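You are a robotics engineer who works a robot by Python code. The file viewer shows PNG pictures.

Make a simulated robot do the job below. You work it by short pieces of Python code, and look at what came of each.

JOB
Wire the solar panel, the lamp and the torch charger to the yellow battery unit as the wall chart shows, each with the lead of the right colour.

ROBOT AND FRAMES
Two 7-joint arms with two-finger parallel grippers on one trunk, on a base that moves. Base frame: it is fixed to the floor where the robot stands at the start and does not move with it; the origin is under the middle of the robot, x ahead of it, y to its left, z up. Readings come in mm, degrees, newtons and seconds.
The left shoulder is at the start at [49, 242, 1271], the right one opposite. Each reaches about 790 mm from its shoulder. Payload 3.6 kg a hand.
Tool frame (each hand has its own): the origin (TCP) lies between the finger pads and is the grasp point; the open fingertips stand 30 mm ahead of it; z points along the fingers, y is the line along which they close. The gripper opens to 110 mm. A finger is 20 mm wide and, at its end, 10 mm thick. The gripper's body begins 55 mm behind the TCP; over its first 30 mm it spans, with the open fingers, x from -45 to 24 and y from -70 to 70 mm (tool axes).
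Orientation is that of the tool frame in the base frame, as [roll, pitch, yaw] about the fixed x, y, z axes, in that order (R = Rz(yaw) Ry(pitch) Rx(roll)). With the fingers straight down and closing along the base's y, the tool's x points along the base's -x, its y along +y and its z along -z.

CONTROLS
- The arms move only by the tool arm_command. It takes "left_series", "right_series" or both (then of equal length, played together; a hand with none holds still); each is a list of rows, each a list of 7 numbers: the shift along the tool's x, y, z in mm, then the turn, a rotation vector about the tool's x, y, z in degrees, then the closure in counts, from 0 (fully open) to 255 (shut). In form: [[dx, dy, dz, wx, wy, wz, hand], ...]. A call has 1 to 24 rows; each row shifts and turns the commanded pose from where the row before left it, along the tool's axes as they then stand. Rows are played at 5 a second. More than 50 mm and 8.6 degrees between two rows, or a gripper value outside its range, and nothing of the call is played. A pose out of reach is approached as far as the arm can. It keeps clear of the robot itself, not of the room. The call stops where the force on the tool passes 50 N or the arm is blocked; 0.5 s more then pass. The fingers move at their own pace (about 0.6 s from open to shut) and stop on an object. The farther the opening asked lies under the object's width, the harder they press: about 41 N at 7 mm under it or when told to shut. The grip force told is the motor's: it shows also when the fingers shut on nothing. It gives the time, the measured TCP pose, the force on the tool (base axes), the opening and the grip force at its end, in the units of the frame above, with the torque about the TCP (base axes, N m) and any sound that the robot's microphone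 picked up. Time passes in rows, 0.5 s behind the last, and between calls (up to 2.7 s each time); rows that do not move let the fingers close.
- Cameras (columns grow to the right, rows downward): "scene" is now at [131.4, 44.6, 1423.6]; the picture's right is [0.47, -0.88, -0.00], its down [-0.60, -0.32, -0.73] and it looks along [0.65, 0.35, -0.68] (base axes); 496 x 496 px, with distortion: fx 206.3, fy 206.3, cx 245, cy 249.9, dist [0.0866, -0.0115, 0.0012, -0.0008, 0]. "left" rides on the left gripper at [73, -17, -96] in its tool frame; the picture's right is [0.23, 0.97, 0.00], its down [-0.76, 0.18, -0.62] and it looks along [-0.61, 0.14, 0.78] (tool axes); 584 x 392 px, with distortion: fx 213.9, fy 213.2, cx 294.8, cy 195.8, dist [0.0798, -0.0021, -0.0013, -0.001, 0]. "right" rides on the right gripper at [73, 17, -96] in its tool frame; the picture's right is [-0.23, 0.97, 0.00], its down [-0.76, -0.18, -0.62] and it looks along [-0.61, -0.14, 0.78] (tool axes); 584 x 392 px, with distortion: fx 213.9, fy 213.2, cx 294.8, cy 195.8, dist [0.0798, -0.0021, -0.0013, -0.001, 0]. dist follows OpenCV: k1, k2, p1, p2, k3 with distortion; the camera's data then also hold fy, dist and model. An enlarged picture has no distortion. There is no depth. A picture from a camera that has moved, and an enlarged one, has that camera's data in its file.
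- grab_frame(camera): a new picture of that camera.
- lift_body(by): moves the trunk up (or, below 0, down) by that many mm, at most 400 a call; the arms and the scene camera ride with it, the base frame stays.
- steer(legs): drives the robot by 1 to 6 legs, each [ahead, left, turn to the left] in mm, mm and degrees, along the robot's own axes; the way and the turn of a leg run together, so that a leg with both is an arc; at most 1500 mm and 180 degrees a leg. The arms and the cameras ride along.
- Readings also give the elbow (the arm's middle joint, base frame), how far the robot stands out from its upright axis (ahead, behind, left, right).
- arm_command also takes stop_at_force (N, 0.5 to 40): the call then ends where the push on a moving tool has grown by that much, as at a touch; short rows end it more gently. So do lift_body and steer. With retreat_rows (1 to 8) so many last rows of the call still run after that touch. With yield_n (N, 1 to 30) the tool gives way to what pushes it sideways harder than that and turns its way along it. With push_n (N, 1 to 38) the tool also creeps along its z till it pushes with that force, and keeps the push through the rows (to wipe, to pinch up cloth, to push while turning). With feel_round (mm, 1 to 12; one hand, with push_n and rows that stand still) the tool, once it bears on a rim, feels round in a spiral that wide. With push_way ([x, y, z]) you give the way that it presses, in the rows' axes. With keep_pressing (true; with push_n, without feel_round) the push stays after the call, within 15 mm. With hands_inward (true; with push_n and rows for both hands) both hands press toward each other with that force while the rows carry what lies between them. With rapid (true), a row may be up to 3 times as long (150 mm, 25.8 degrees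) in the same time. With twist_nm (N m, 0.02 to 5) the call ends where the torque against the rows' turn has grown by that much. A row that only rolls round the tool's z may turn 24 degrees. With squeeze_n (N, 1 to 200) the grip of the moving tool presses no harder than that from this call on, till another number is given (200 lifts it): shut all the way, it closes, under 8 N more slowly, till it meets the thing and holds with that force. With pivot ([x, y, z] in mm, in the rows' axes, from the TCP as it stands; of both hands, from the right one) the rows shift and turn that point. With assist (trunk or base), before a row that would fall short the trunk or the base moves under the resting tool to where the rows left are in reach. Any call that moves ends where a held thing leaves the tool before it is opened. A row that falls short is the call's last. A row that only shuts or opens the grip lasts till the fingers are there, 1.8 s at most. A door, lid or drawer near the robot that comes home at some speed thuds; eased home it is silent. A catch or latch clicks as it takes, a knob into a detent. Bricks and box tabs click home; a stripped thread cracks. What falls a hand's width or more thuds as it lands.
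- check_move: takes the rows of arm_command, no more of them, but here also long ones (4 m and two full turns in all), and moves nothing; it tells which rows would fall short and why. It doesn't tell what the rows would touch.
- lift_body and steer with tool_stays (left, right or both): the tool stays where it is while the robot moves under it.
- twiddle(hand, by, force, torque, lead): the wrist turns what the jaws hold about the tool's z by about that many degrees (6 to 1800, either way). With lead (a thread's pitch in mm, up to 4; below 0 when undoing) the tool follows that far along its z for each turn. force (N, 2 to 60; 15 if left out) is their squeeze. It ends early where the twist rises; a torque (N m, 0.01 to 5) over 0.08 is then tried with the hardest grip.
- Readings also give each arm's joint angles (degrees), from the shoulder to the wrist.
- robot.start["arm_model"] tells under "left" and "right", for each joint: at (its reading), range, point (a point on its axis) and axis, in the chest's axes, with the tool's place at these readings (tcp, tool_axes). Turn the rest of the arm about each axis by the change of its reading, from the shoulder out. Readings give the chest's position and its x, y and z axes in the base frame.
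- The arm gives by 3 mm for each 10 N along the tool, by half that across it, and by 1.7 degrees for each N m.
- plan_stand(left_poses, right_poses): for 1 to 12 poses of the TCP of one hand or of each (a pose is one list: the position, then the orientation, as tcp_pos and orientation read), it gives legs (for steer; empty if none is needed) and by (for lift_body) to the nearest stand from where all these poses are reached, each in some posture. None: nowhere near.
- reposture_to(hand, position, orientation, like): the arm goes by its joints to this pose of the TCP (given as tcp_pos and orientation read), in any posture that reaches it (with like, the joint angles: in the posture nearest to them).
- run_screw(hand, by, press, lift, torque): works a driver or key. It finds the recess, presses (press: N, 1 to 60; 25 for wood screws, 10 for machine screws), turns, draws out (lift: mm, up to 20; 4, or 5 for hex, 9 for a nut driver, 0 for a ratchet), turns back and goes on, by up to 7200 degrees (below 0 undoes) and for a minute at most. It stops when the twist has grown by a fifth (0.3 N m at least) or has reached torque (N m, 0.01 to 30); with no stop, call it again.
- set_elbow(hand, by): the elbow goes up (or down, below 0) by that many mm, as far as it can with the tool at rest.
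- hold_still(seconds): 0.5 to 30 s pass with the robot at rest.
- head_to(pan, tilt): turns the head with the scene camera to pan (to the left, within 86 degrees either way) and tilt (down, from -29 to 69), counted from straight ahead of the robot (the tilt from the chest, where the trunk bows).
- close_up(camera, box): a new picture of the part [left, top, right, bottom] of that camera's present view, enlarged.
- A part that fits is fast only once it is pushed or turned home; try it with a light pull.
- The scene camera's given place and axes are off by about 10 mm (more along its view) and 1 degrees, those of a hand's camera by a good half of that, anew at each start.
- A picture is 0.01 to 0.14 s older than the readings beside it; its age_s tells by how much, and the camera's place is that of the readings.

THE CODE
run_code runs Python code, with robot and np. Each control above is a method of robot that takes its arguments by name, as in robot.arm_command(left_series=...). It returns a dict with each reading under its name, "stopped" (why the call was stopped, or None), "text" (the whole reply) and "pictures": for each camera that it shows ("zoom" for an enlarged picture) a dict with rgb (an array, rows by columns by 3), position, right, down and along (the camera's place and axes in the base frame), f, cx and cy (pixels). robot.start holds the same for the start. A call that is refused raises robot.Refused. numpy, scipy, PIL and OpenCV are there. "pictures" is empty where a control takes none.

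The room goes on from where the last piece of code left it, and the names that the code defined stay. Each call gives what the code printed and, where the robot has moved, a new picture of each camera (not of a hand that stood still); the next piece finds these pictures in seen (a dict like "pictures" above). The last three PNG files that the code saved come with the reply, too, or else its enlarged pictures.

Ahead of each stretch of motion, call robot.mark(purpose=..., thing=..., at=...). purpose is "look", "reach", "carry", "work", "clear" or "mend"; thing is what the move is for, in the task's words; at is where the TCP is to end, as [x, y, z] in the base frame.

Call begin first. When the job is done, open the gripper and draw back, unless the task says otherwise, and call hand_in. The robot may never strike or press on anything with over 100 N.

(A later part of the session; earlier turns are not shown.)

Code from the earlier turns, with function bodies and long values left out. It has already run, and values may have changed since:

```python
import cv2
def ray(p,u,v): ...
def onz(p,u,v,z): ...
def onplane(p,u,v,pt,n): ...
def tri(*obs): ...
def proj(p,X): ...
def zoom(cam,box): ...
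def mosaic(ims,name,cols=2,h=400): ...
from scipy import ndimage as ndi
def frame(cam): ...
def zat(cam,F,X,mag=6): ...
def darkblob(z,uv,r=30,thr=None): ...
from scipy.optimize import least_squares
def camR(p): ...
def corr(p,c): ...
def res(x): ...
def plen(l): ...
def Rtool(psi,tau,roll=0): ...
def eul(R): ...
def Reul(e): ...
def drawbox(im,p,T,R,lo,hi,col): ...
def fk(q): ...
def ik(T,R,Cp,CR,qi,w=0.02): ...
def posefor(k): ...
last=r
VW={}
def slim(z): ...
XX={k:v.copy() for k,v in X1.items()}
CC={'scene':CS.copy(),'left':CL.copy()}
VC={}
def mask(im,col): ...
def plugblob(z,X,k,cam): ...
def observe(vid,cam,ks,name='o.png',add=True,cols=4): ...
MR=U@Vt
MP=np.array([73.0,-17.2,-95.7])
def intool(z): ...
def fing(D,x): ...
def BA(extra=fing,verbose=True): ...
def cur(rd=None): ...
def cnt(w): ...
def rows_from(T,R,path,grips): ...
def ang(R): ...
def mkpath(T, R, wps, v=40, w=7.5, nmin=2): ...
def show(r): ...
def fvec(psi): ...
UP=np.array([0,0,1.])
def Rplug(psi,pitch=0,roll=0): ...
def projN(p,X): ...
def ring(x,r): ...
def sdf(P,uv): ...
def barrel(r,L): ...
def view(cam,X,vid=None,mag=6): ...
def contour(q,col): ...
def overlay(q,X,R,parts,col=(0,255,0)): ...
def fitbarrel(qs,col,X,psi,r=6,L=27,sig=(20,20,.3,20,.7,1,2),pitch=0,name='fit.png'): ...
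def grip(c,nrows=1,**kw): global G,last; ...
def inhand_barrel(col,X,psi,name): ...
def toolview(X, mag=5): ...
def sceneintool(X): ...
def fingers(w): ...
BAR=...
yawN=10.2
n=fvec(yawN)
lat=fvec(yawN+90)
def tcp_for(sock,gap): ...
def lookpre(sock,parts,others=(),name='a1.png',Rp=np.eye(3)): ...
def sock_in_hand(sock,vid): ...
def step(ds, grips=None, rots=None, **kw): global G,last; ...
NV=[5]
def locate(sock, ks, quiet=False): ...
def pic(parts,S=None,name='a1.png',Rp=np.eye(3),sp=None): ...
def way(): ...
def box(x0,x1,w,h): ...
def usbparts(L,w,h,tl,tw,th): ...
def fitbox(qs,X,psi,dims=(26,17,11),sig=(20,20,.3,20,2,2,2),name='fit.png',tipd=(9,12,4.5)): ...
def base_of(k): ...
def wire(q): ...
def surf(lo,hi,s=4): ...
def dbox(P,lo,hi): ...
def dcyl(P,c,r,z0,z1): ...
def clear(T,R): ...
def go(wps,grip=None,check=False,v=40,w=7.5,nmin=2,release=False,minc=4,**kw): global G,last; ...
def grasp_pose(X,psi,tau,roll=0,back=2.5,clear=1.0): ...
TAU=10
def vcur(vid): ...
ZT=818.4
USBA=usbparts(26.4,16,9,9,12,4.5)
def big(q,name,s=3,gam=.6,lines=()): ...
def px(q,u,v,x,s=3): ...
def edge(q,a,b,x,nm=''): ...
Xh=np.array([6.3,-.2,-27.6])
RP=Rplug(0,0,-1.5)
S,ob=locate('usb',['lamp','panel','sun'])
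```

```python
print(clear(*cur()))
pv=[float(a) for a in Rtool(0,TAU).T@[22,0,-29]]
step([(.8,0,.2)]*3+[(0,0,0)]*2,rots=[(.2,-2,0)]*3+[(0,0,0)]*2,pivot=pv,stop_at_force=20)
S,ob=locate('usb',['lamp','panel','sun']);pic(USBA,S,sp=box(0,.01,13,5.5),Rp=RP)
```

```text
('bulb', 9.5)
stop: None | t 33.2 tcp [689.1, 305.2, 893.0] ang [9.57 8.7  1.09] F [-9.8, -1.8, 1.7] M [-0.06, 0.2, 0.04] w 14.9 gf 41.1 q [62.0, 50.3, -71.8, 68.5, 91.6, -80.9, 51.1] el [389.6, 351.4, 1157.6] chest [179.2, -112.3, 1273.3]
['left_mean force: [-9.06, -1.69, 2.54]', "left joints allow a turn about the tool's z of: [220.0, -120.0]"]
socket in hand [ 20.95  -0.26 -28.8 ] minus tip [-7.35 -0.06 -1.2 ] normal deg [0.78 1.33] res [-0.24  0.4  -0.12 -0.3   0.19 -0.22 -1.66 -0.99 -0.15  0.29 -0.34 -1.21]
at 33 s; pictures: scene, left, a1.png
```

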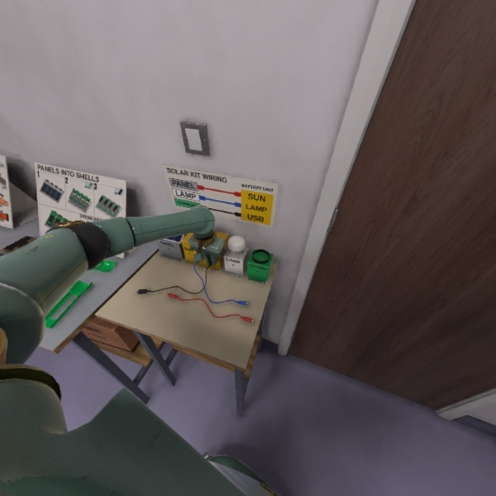

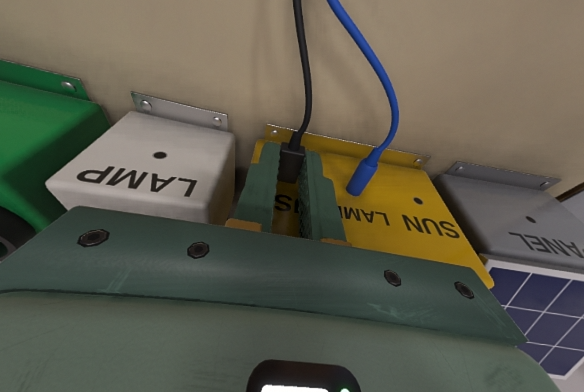

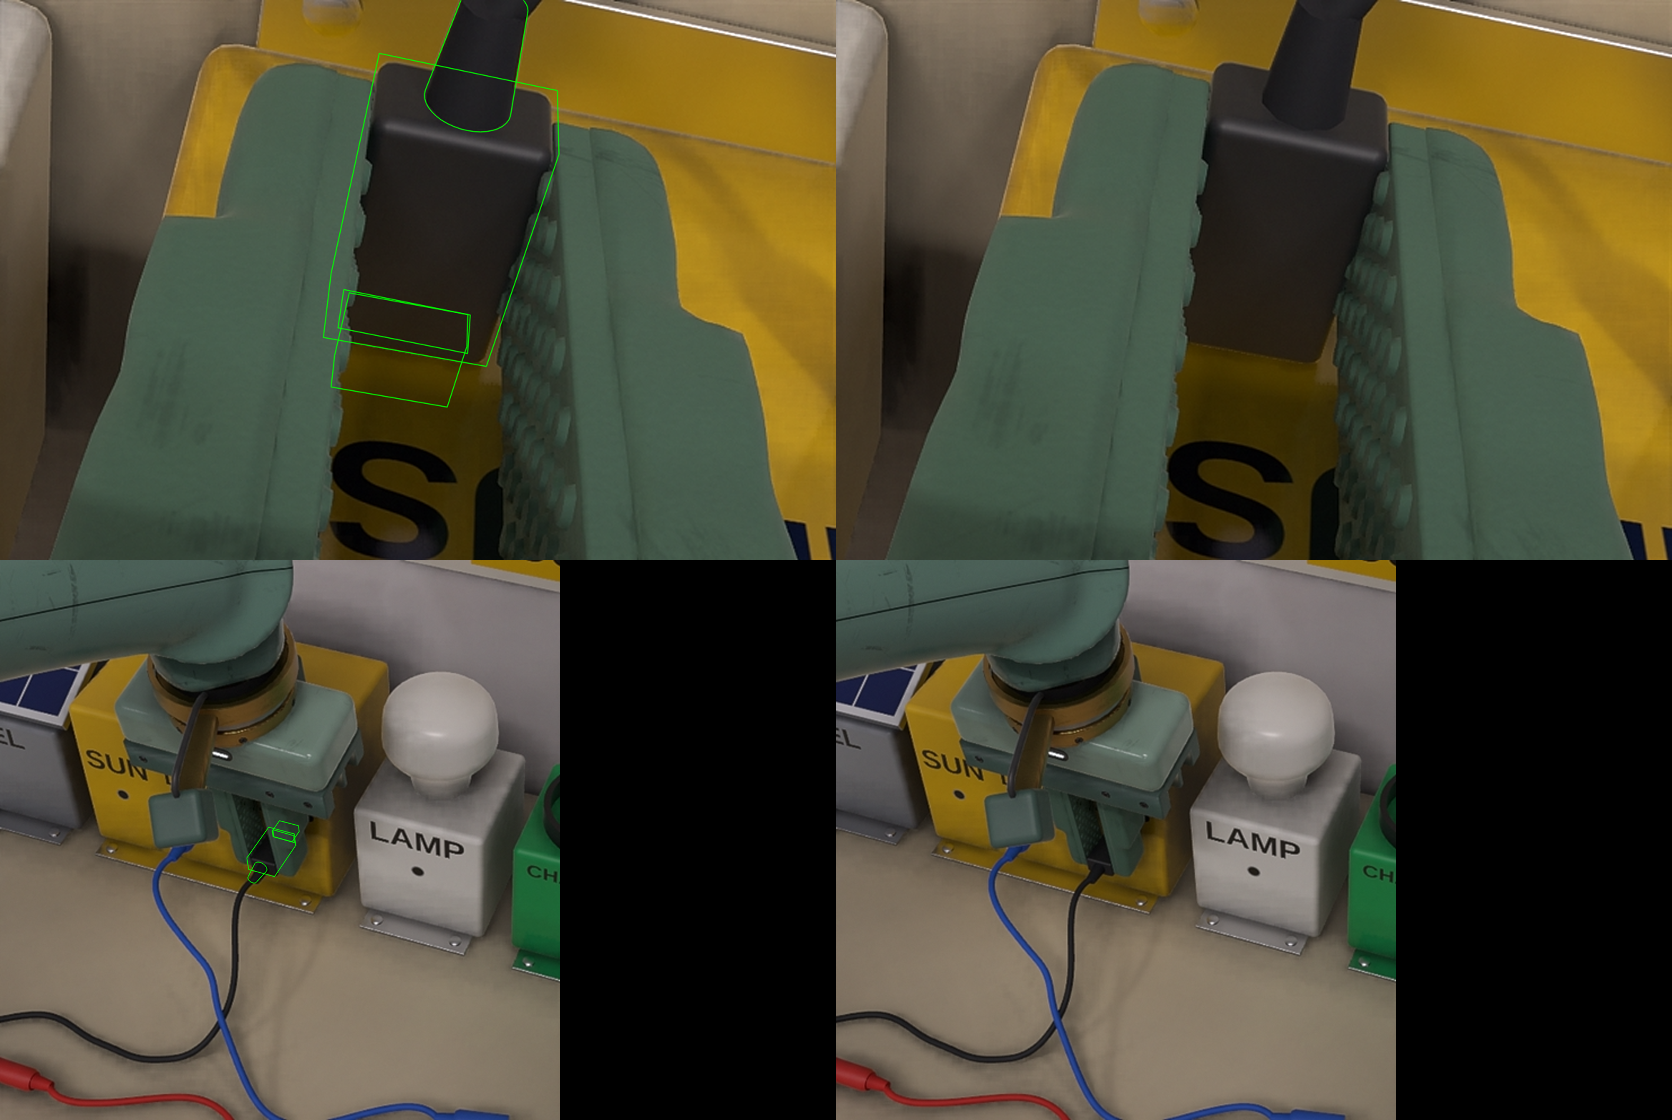

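```python
def pulltest(sock,ks,target=3.0):
    f=np.array(last.get('left_mean force',last['left_ft_force']))@n if False else np.array(last['left_ft_force'])@n
    d=(target-f)/2.2;step([(-d/2,0,0)]*2+[(0,0,0)]*2);return locate(sock,ks)
S,ob=pulltest('usb',['lamp','panel','sun'],2.6)
def fitbarrel(qs,col,X,psi,r=6,L=25.8,sig=(20,20,.3,20,.7,.3,.1),pitch=0,name='fit.png',ths=(3,2,1.2,.8)):
    x0=np.r_[X,psi,pitch,r,L];x=x0.copy();Ps=[contour(q,col) for q in qs];scs=[q['f']/((X-q['position'])@q['along']) for q in qs]
    def d(x,q,P):
        R=Rplug(x[3],x[4]);return [sdf(P,projN(q,x[:3]+pt@R.T)) for pt in barrel(x[5],x[6])]
    for th in ths:
        S=[]
        for q,P,sc in zip(qs,Ps,scs):
            a,b=d(x,q,P);S.append(P[(abs(a)<th*sc)&(b>2*sc)])
        x=least_squares(lambda x:np.concatenate([d(x,q,P)[0]/4 for q,P,sc in zip(qs,S,scs)]+[(x-x0)/sig]),x).x
    print('fit',x,[(len(P),round(float(d(x,q,P)[0].std()),2)) for q,P in zip(qs,S)])
    mosaic([overlay(q,x[:3],Rplug(x[3],x[4]),BAR) for q in qs],name,2,500);return x
ZP=ZT+6
xrR=fitbarrel([view('scene',XX['redR'],'scene1',12)],'red',np.r_[XX['redR'][:2],ZP],-76,name='f1.png')
xrL=fitbarrel([view('scene',XX['redL'],'scene1',12)],'red',np.r_[XX['redL'][:2],ZP],100,name='f2.png')
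qs=view('scene',np.array([590,280,830.]),'scene1',3.2);mosaic([qs['rgb']],'s.png',1,992)
```

```text
stop: None | t 34.1 tcp [688.7, 305.1, 892.7] ang [9.5  9.5  1.18] F [2.9, 0.5, -0.2] M [0.06, -0.09, 0.05] w 14.9 gf 40.6 q [61.5, 51.2, -71.7, 70.2, 90.6, -80.1, 51.9] el [386.7, 356.3, 1162.6] chest [180.0, -111.6, 1272.1]
['left_mean force: [2.54, 0.55, 0.49]', "left joints allow a turn about the tool's z of: [220.0, -120.0]"]
socket in hand [ 21.08  -0.34 -28.84] minus tip [-7.22 -0.14 -1.24] normal deg [0.82 0.51] res [-0.14  0.55  0.34 -0.21 -0.31 -0.39 -0.75 -0.57 -1.    0.18  0.21 -1.63]
fit [578.19  86.87 824.4  -79.63  -0.17   5.94  25.8 ] [(230, 0.81)]
fit [529.08 356.38 824.4   99.54  -0.01   5.98  25.8 ] [(193, 0.25)]
at 34 s; pictures: scene, f1.png, f2.png, s.png
```

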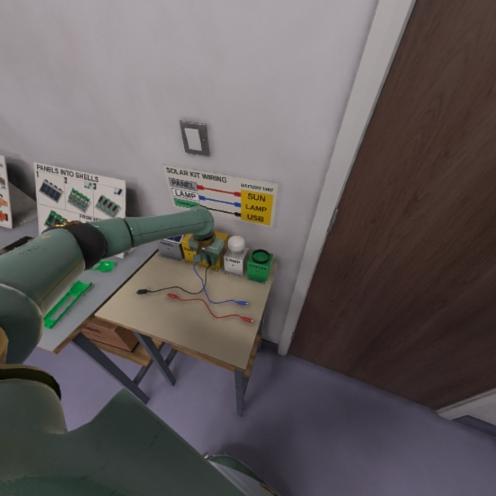

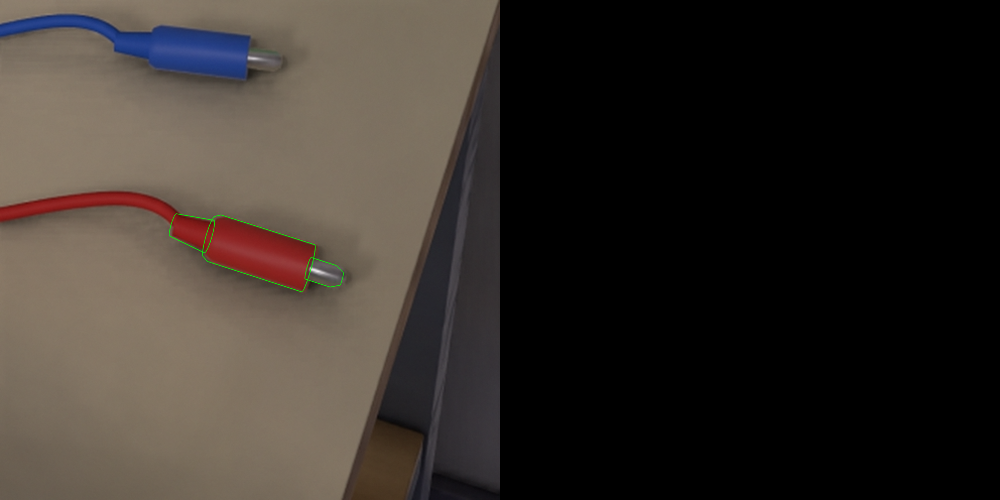

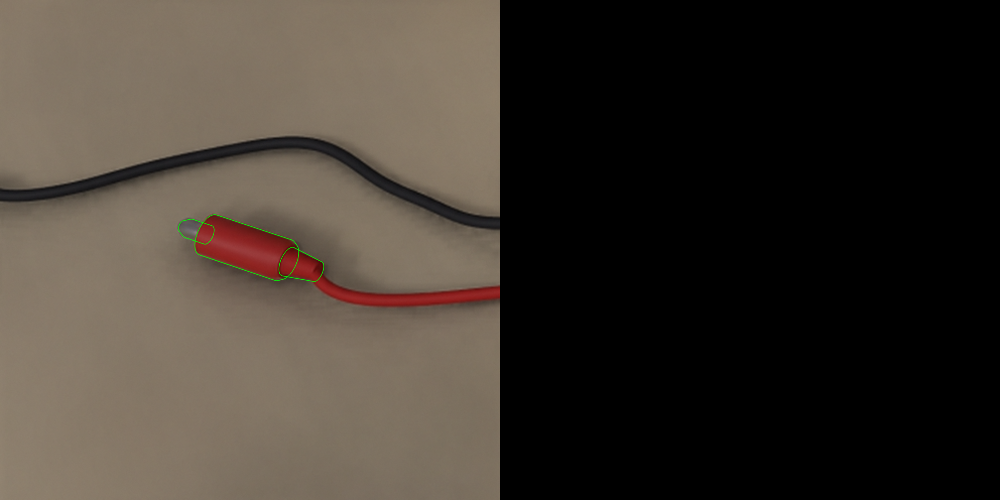

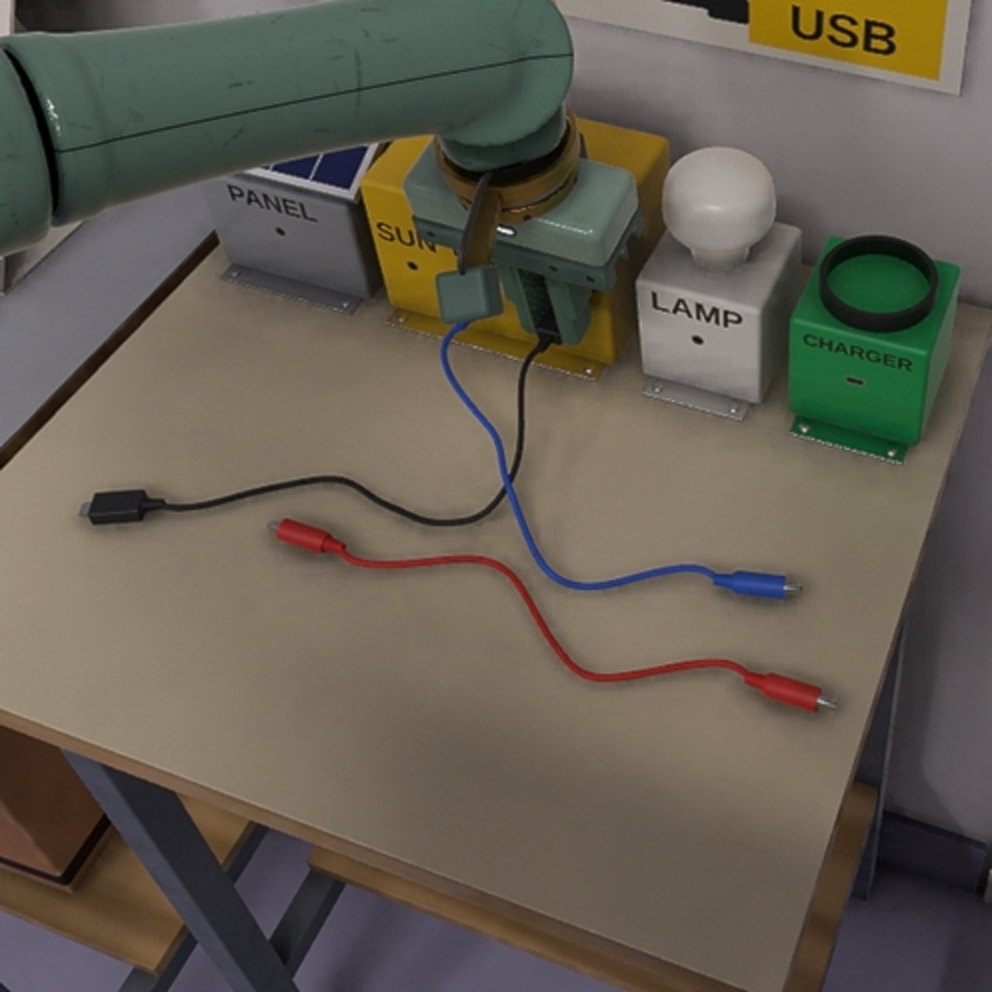

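```python
T,R=cur();robot.mark(purpose='clear',thing='black lead',at=[float(a) for a in T])
grip(cnt(29));TAU=8
Tg=grasp_pose(xrR[:3],xrR[3],8,clear=1.2)
robot.mark(purpose='reach',thing='red lead',at=[float(a) for a in Tg])
go([(T+UP*22-n*10,(yawN-3,9,0)),([622,190,918],(-40,8,0)),(Tg+UP*22,(xrR[3],8,0))],v=32)
x=fitbarrel([view('left',xrR[:3],None,4.5)],'red',xrR[:3],xrR[3],name='f1.png')
qs=view('scene',XX['usb']-n*15+lat*20,'scene1',9);mosaic([qs['rgb']],'s.png',1,800)
```

```text
stop: None | t 34.7 tcp [687.2, 306.4, 892.9] ang [9.6  9.6  1.18] F [1.0, 0.1, 0.7] M [0.0, 0.0, 0.01] w 28.9 gf 0.0 q [61.3, 51.4, -71.8, 70.7, 90.5, -79.9, 52.1] el [384.3, 358.1, 1158.7] chest [179.7, -112.0, 1273.3]
['left_mean force: [1.78, 0.11, -0.04]', "left joints allow a turn about the tool's z of: [220.0, -120.0]"]
14 rows, clearance ('bulb', 24.4)
every row is in reach
stop: None | t 38.1 tcp [577.3, 93.0, 874.4] ang [-79.54   8.1   -0.3 ] F [0.3, -0.4, 0.0] M [0.01, -0.05, 0.03] w 28.9 gf 0.0 q [55.3, 45.4, -76.1, 100.5, 89.8, -87.0, -0.7] el [389.0, 331.1, 1123.8] chest [179.9, -112.0, 1273.3]
["left joints allow a turn about the tool's z of: [170.0, -170.0]"]
err [ 0.29 -0.44  1.41] [ 0.06  0.07 -0.28]
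fit [577.6   86.17 824.4  -79.71  -0.11   6.    25.8 ] [(339, 0.45)]
at 38 s; pictures: scene, left, f1.png, s.png
```

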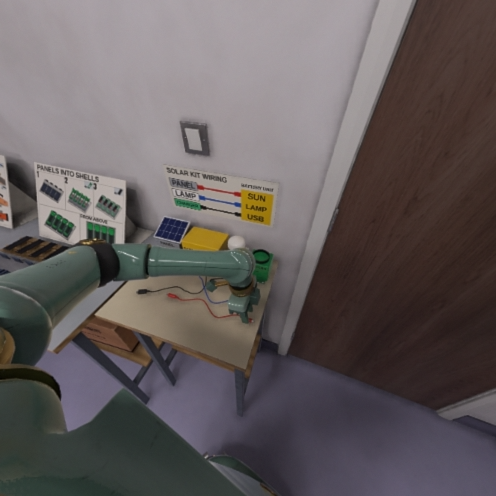

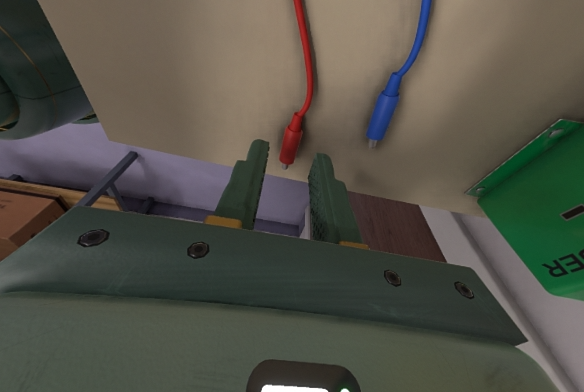

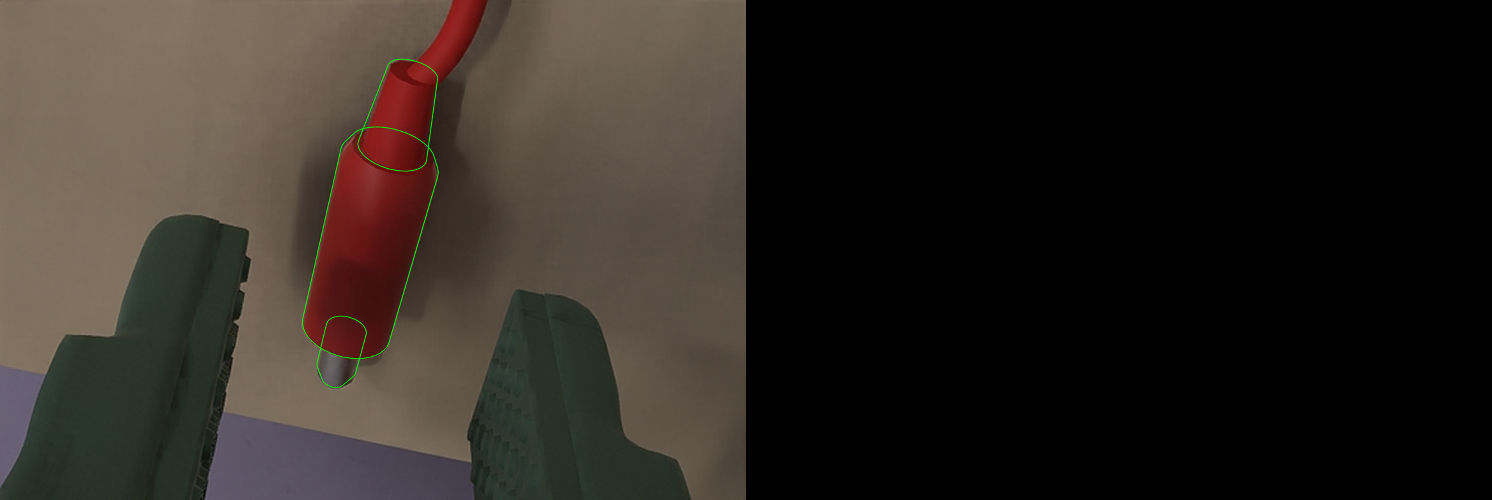

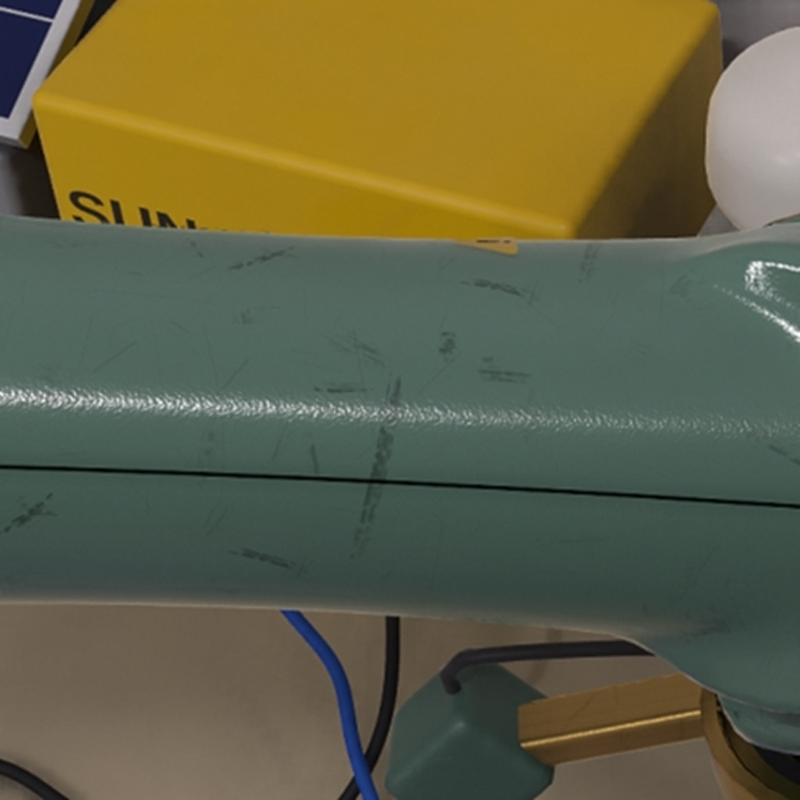

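```python
def camT():
    F=frame('left');R=camR(F)@MR.T;return F['position']-R@MP
Tg=grasp_pose(x[:3],x[3],8,clear=1.0);off=cur()[0]-camT();off[2]=0
ok=go([(Tg+off,(x[3],8,0))],grip=cnt(24),v=12,stop_at_force=4)
grip(255)
Xh=np.array([6.2,0,-26.3]);pic(BAR)
```

```text
3 rows, clearance ('chg', 110.2)
every row is in reach
stop: None | t 39.4 tcp [577.2, 91.5, 851.6] ang [-79.47   7.8    0.2 ] F [0.6, 0.3, -0.4] M [-0.02, 0.01, -0.01] w 23.7 gf 0.1 q [53.0, 44.0, -76.5, 97.6, 86.4, -84.2, -2.7] el [387.6, 327.2, 1114.2] chest [179.9, -112.0, 1273.3]
["left joints allow a turn about the tool's z of: [170.0, -170.0]"]
err [ 1.25 -1.06  0.63] [ 0.18 -0.19  0.15]
stop: None | t 40.0 tcp [576.9, 91.2, 851.6] ang [-79.49   7.8    0.1 ] F [-0.2, 0.5, 1.1] M [-0.03, 0.03, -0.02] w 10.5 gf 40.7 q [53.0, 44.0, -76.5, 97.7, 86.4, -84.2, -2.6] el [387.6, 327.2, 1114.2] chest [179.9, -112.1, 1273.3]
['left_mean force: [-0.33, 0.34, 1.3]', "left joints allow a turn about the tool's z of: [170.0, -170.0]"]
at 40 s; pictures: scene, left, a1.png
```

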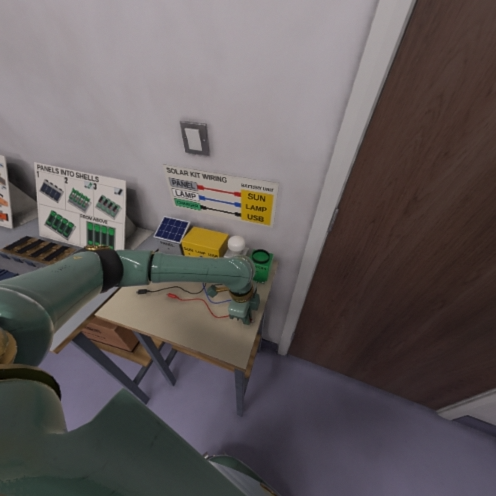

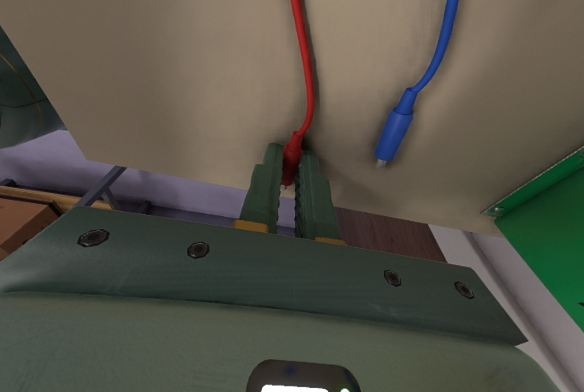

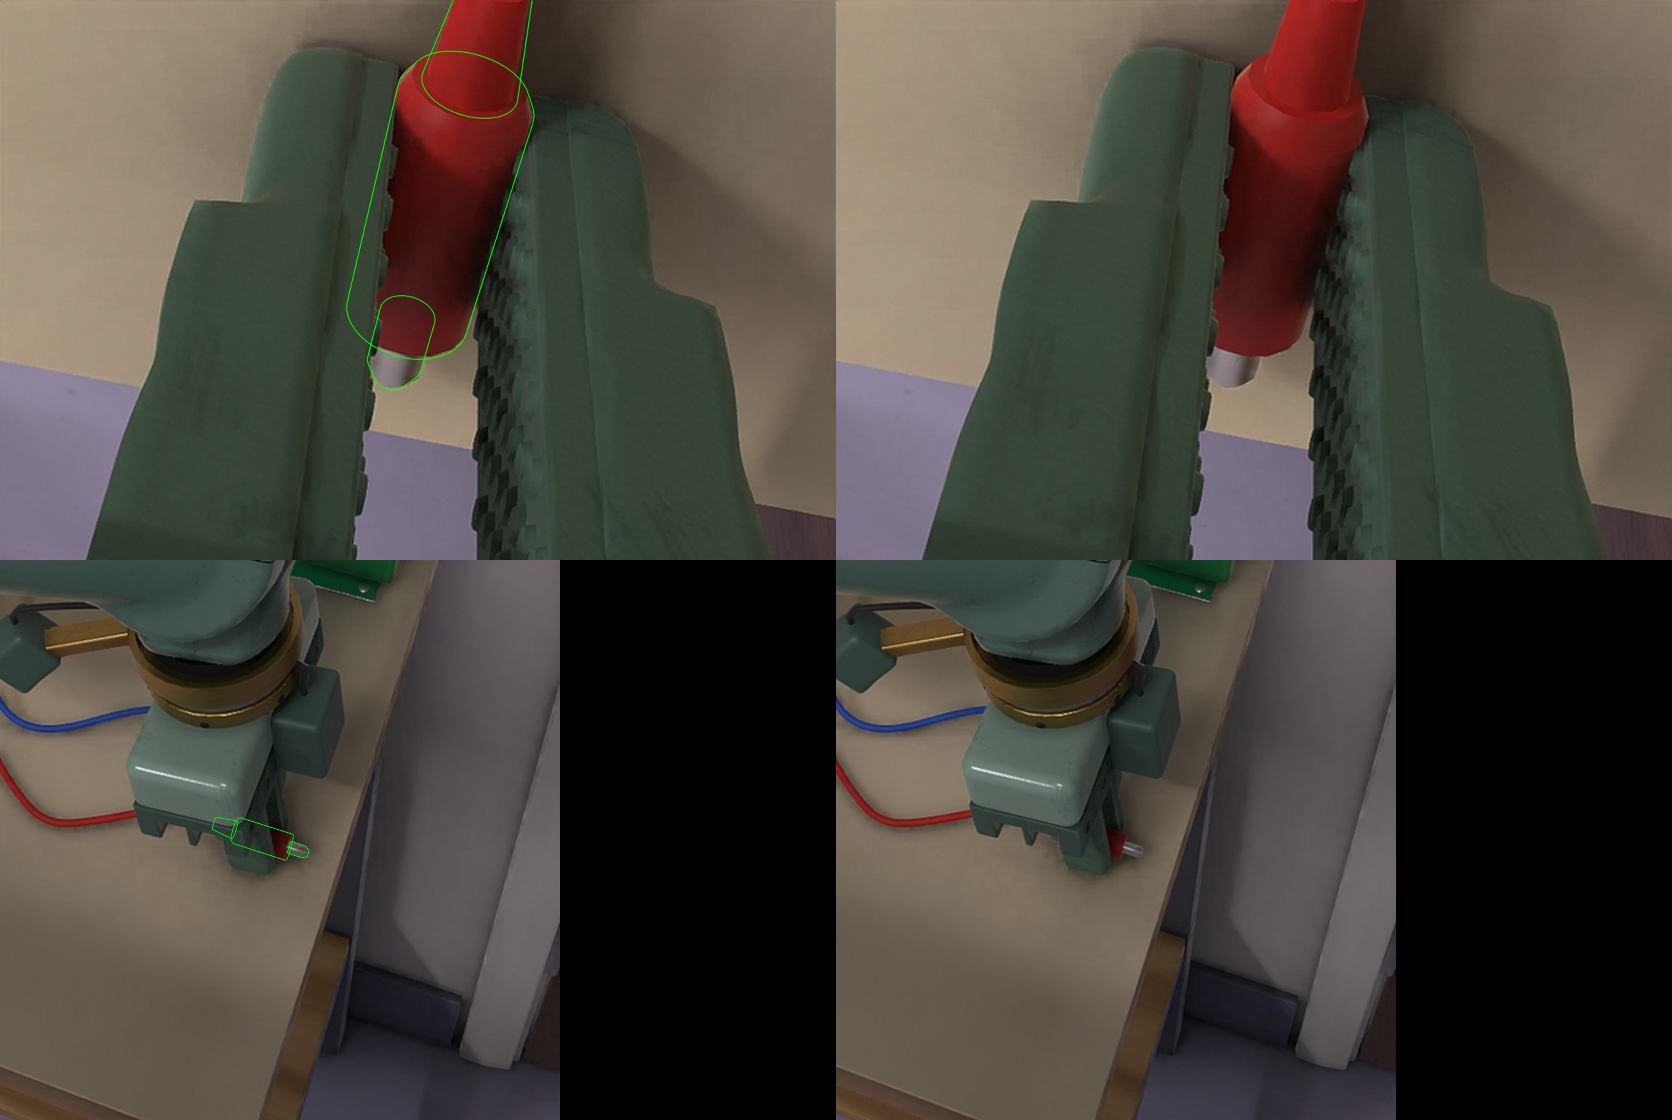

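```python
Xh=np.array([6.1,0.1,-26.6]);tip=np.array([27.8,.1,-26.6]);T,R=cur();Tp=tcp_for('sun',5)
robot.mark(purpose='carry',thing='red lead to SUN socket of the battery unit',at=[float(a) for a in Tp])
ok=go([(T+[6,18,38],(-70,8,0)),([618,270,940],(-20,8,0)),(Tp-n*26-lat*8+UP*22,(8,8,0)),(Tp-n*8,(yawN,8,0)),(Tp,(yawN,8,0))],v=32)
S,ob=locate('sun',['panel','lamp']);pic(BAR,S)
qs=view('scene',np.array([590,330,830.]),'scene1',3.2);mosaic([qs['rgb']],'s.png',1,900)
```

```text
15 rows, clearance ('blamp', 21.8)
every row is in reach
stop: None | t 43.5 tcp [658.0, 405.3, 889.9] ang [10.17  8.1  -0.2 ] F [-0.8, -0.5, -0.1] M [-0.01, 0.02, 0.02] w 10.5 gf 41.0 q [58.5, 57.9, -68.5, 61.2, 98.1, -76.3, 33.7] el [356.9, 380.6, 1169.3] chest [178.8, -111.5, 1274.5]
["left joints allow a turn about the tool's z of: [200.0, -140.0]"]
err [-0.58 -0.32 -0.34] [-0.1   0.12 -0.11]
socket in hand [ 59.2   26.73 -54.61] minus tip [ 31.4   26.63 -28.01] normal deg [-1.18 -0.41] res [  0.14  -1.02  -0.42   0.66 -25.58  -1.28 -52.07   0.42  -0.46 -33.96]
at 44 s; pictures: scene, left, a1.png, s.png
```

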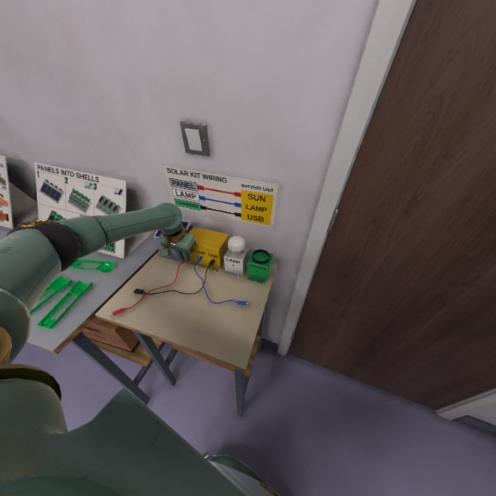

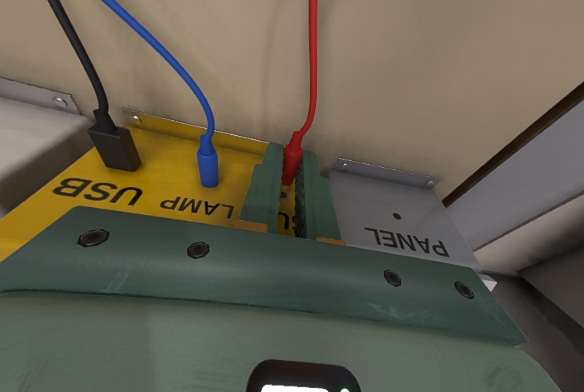

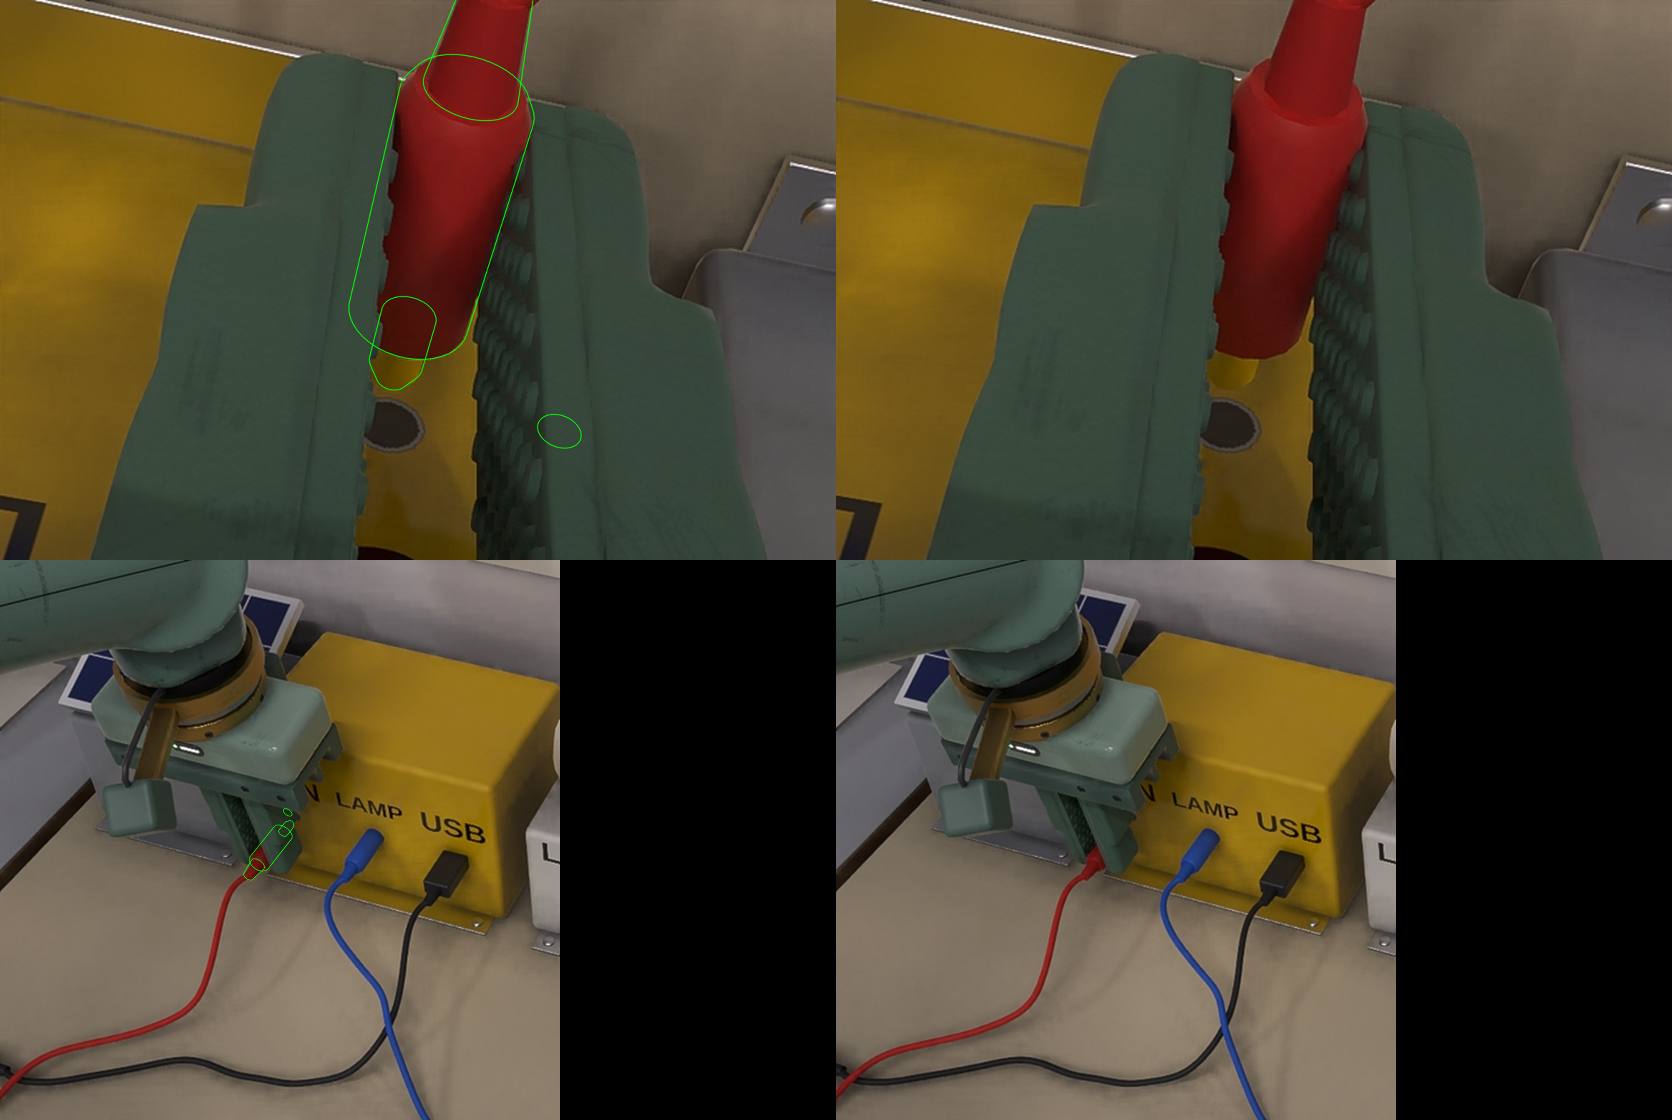

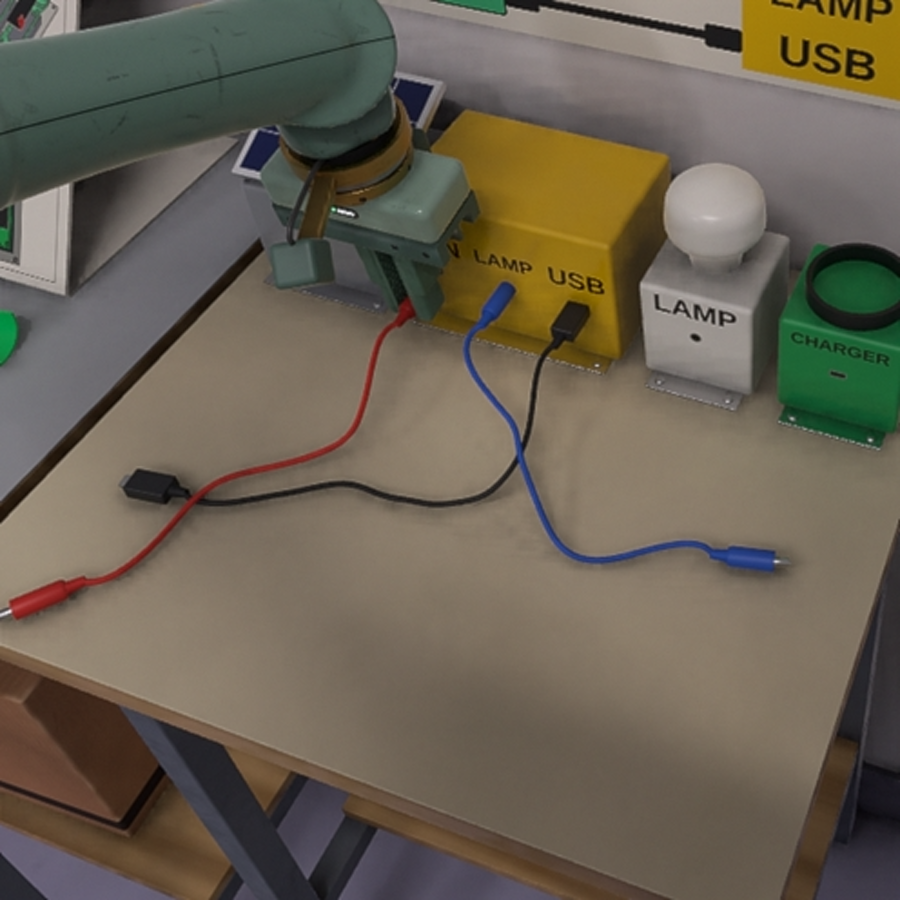

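```python
def sockcenter(z,k,shape=None):
    # centre of a partly hidden socket from its grey rim's inner edge
    q=corr(z,CC['left']);uv=proj(q,XX[k]);sc=z['f']/((XX[k]-q['position'])@q['along'])
    g=np.arange(-10,10.01,.1);Y,Z=np.meshgrid(g,g);P=XX[k]+Y.reshape(-1,1)*lat+Z.reshape(-1,1)*UP;m=projN(q,P).reshape(len(g),len(g),2).astype(np.float32)
    im=cv2.remap(z['rgb'],m[...,0],m[...,1],cv2.INTER_LINEAR).astype(float);mx=im.max(2);sat=(mx-im.min(2))/(mx+1)
    val=np.where(sat<.3,mx,np.nan);best=None;a=np.linspace(0,2*np.pi,60,endpoint=False)
    if shape is None: Pi=np.c_[np.cos(a),np.sin(a)]*2.6;Po=np.c_[np.cos(a),np.sin(a)]*3.35
    else:
        t=np.linspace(-1,1,20);w,h=shape;mk=lambda e:np.r_[np.c_[t*(w-.5),t*0+h+e],np.c_[t*(w-.5),t*0-h-e],np.c_[t*0+w+e,t*(h-.5)],np.c_[t*0-w-e,t*(h-.5)]];Pi,Po=mk(-.35),mk(.35)
    Pi=np.round(Pi*10).astype(int);Po=np.round(Po*10).astype(int);Sx=np.zeros((71,71))
    for i in range(71):
        for j in range(71):
            d=val[65+i+Po[:,1],65+j+Po[:,0]]-val[65+i+Pi[:,1],65+j+Pi[:,0]];Sx[i,j]=np.nansum(np.clip(d,-20,60))
    i,j=np.unravel_index(ndi.gaussian_filter(Sx,1.5).argmax(),Sx.shape);return proj(q,XX[k]+lat*(j-35)/10+UP*(i-35)/10)
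def locate(sock,ks,shape=None):
    F=frame('left');ob=[]
    for k in ks:
        z=zat('left',corr(F,CC['left']),XX[k]);q=corr(z,CC['left']);uv=proj(q,XX[k]);sc=z['f']/((XX[k]-q['position'])@q['along'])
        if not(10<uv[0]<574 and 10<uv[1]<381): print(k,'out of view');continue
        c=sockcenter(z,k,shape) if k==sock else darkblob(z,uv,r=int(max(25,14*sc)))[1]
        if np.linalg.norm(c-uv)>4.5*sc: print(k,'not found');continue
        ob.append((k,slim(z),*c,max(.6,.15*sc)))
    f=lambda c:np.r_[np.concatenate([(proj(corr(z,CC['left']+c),XX[k])-[u,v])/s for k,z,u,v,s in ob]),c/[.8,.8,.8,.06,.06,.06]]
    s=least_squares(f,np.zeros(6));vid='left%d'%NV[0];NV[0]+=1;VC[vid]=s.x;VW[vid]='left';S,nn=sock_in_hand(sock,vid)
    print('socket in hand',S,'minus tip',S-tip,'normal deg',np.degrees(nn[1:]),'res',s.fun);return S,[(vid,)+a for a in ob]
S,ob=locate('sun',['panel','sun']);pic(BAR,S)
```

```text
socket in hand [ 33.79   1.04 -25.62] minus tip [5.99 0.94 0.98] normal deg [ 0.19 -0.11] res [ 0.03 -0.31 -0.12  0.11 -0.47 -1.08  0.05  0.26 -0.11 -0.19]
at 44 s; pictures: a1.png
```

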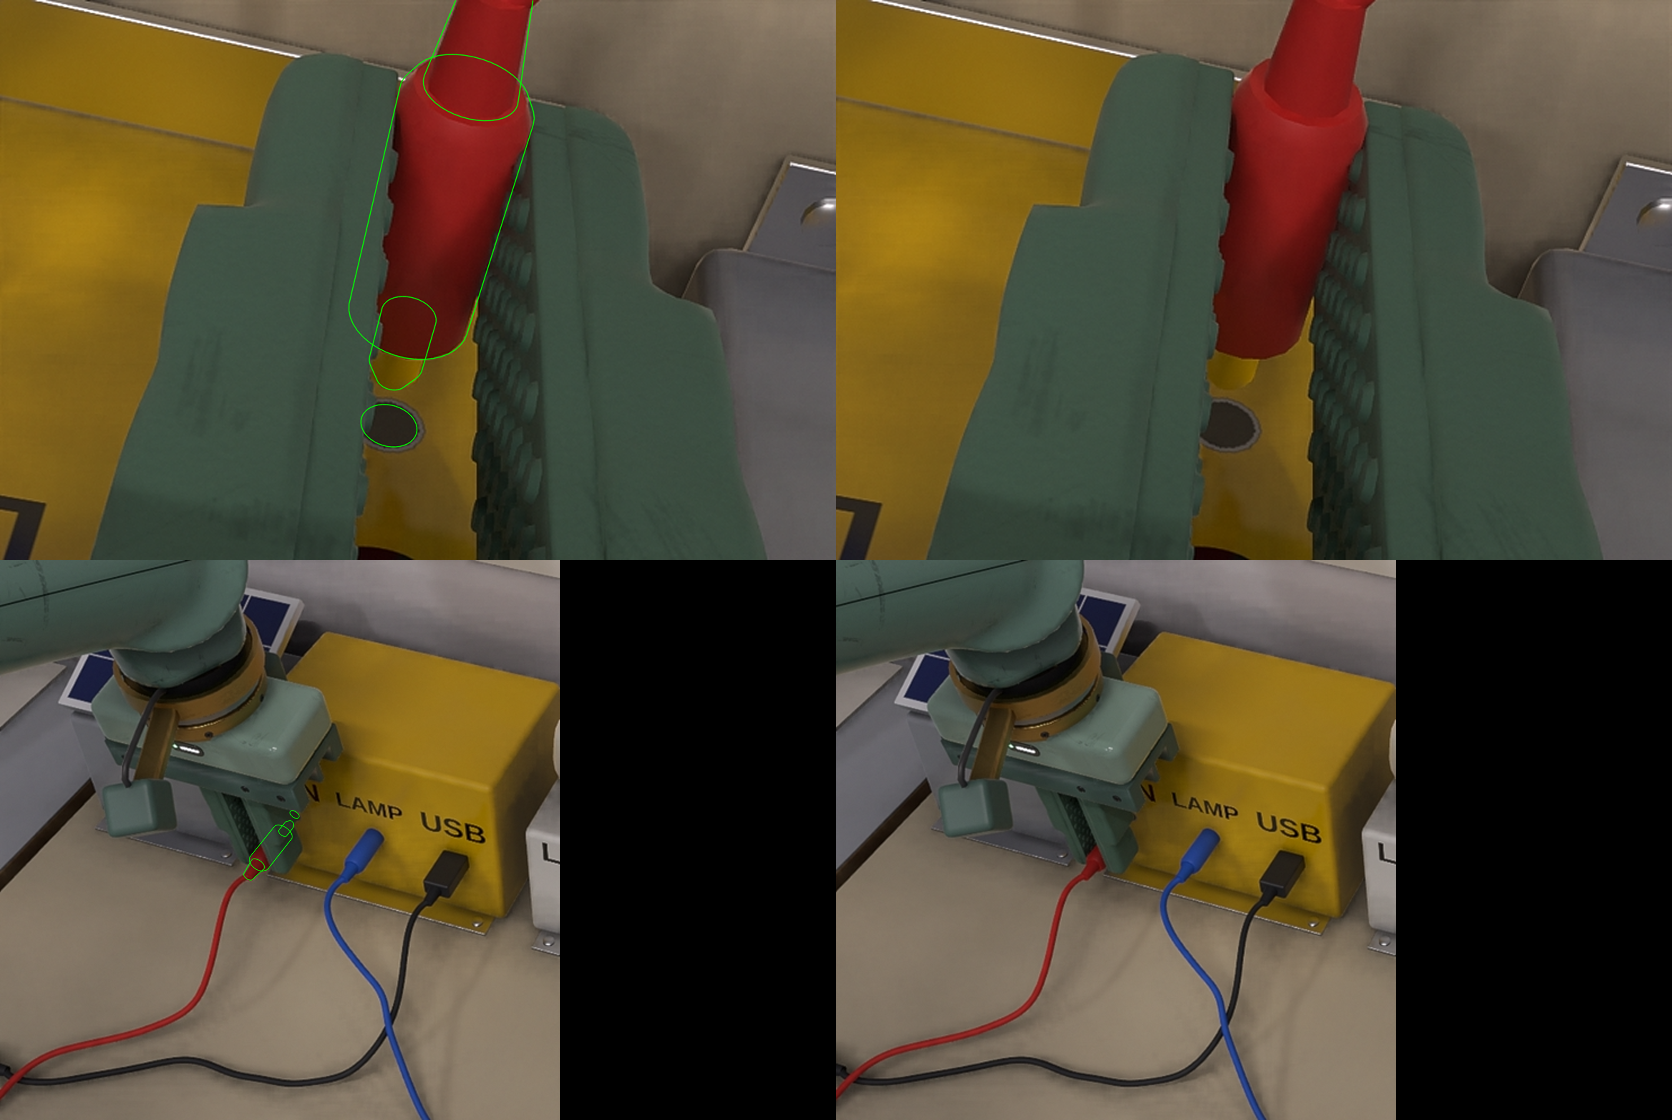

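```python
robot.mark(purpose='work',thing='red lead into SUN socket of the battery unit',at=[float(a) for a in tcp_for('sun',-9)])
def insert(sock,S,ks,gain=.7,force=20):
    e=S-tip;T0=cur()[0]
    step([(e[0]/2,gain*e[1],gain*e[2]),(e[0]/2,0,0),(2.5,0,0),(2.5,0,0)],stop_at_force=7)
    depth=(cur()[0]-T0)@n-e[0];print('depth',depth)
    if depth>2.2:
        step([(0,0,0)]*4,push_n=force,push_way=way());print('depth',(cur()[0]-T0)@n-e[0])
    return locate(sock,ks)
S,ob=insert('sun',S,['panel']);pic(BAR,S)
```

```text
stop: stopped in row 4 (left hand): the force on the tool changed by as much as was asked; the commanded pose now lies on the row's line, as far along as the tool got | t 45.0 tcp [663.2, 408.7, 890.7] ang [10.07  8.1  -0.2 ] F [0.0, 0.0, 0.3] M [-0.03, -0.01, -0.03] w 10.5 gf 41.1 q [59.0, 56.6, -68.1, 58.7, 98.3, -76.6, 32.3] el [363.3, 377.0, 1170.0] chest [178.7, -111.5, 1274.5]
["left joints allow a turn about the tool's z of: [200.0, -140.0]", "stopped in row 4 (left hand): the force on the tool changed by as much as was asked; the commanded pose now lies on the row's line, as far along as the tool got"]
depth -0.7072942192964522
socket in hand [ 28.09  -0.51 -25.58] minus tip [ 0.29 -0.61  1.02] normal deg [ 0.23 -0.05] res [-0.17  0.02 -0.91  0.1   0.43 -0.01 -0.25  0.02]
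at 45 s; pictures: scene, left, a1.png
```

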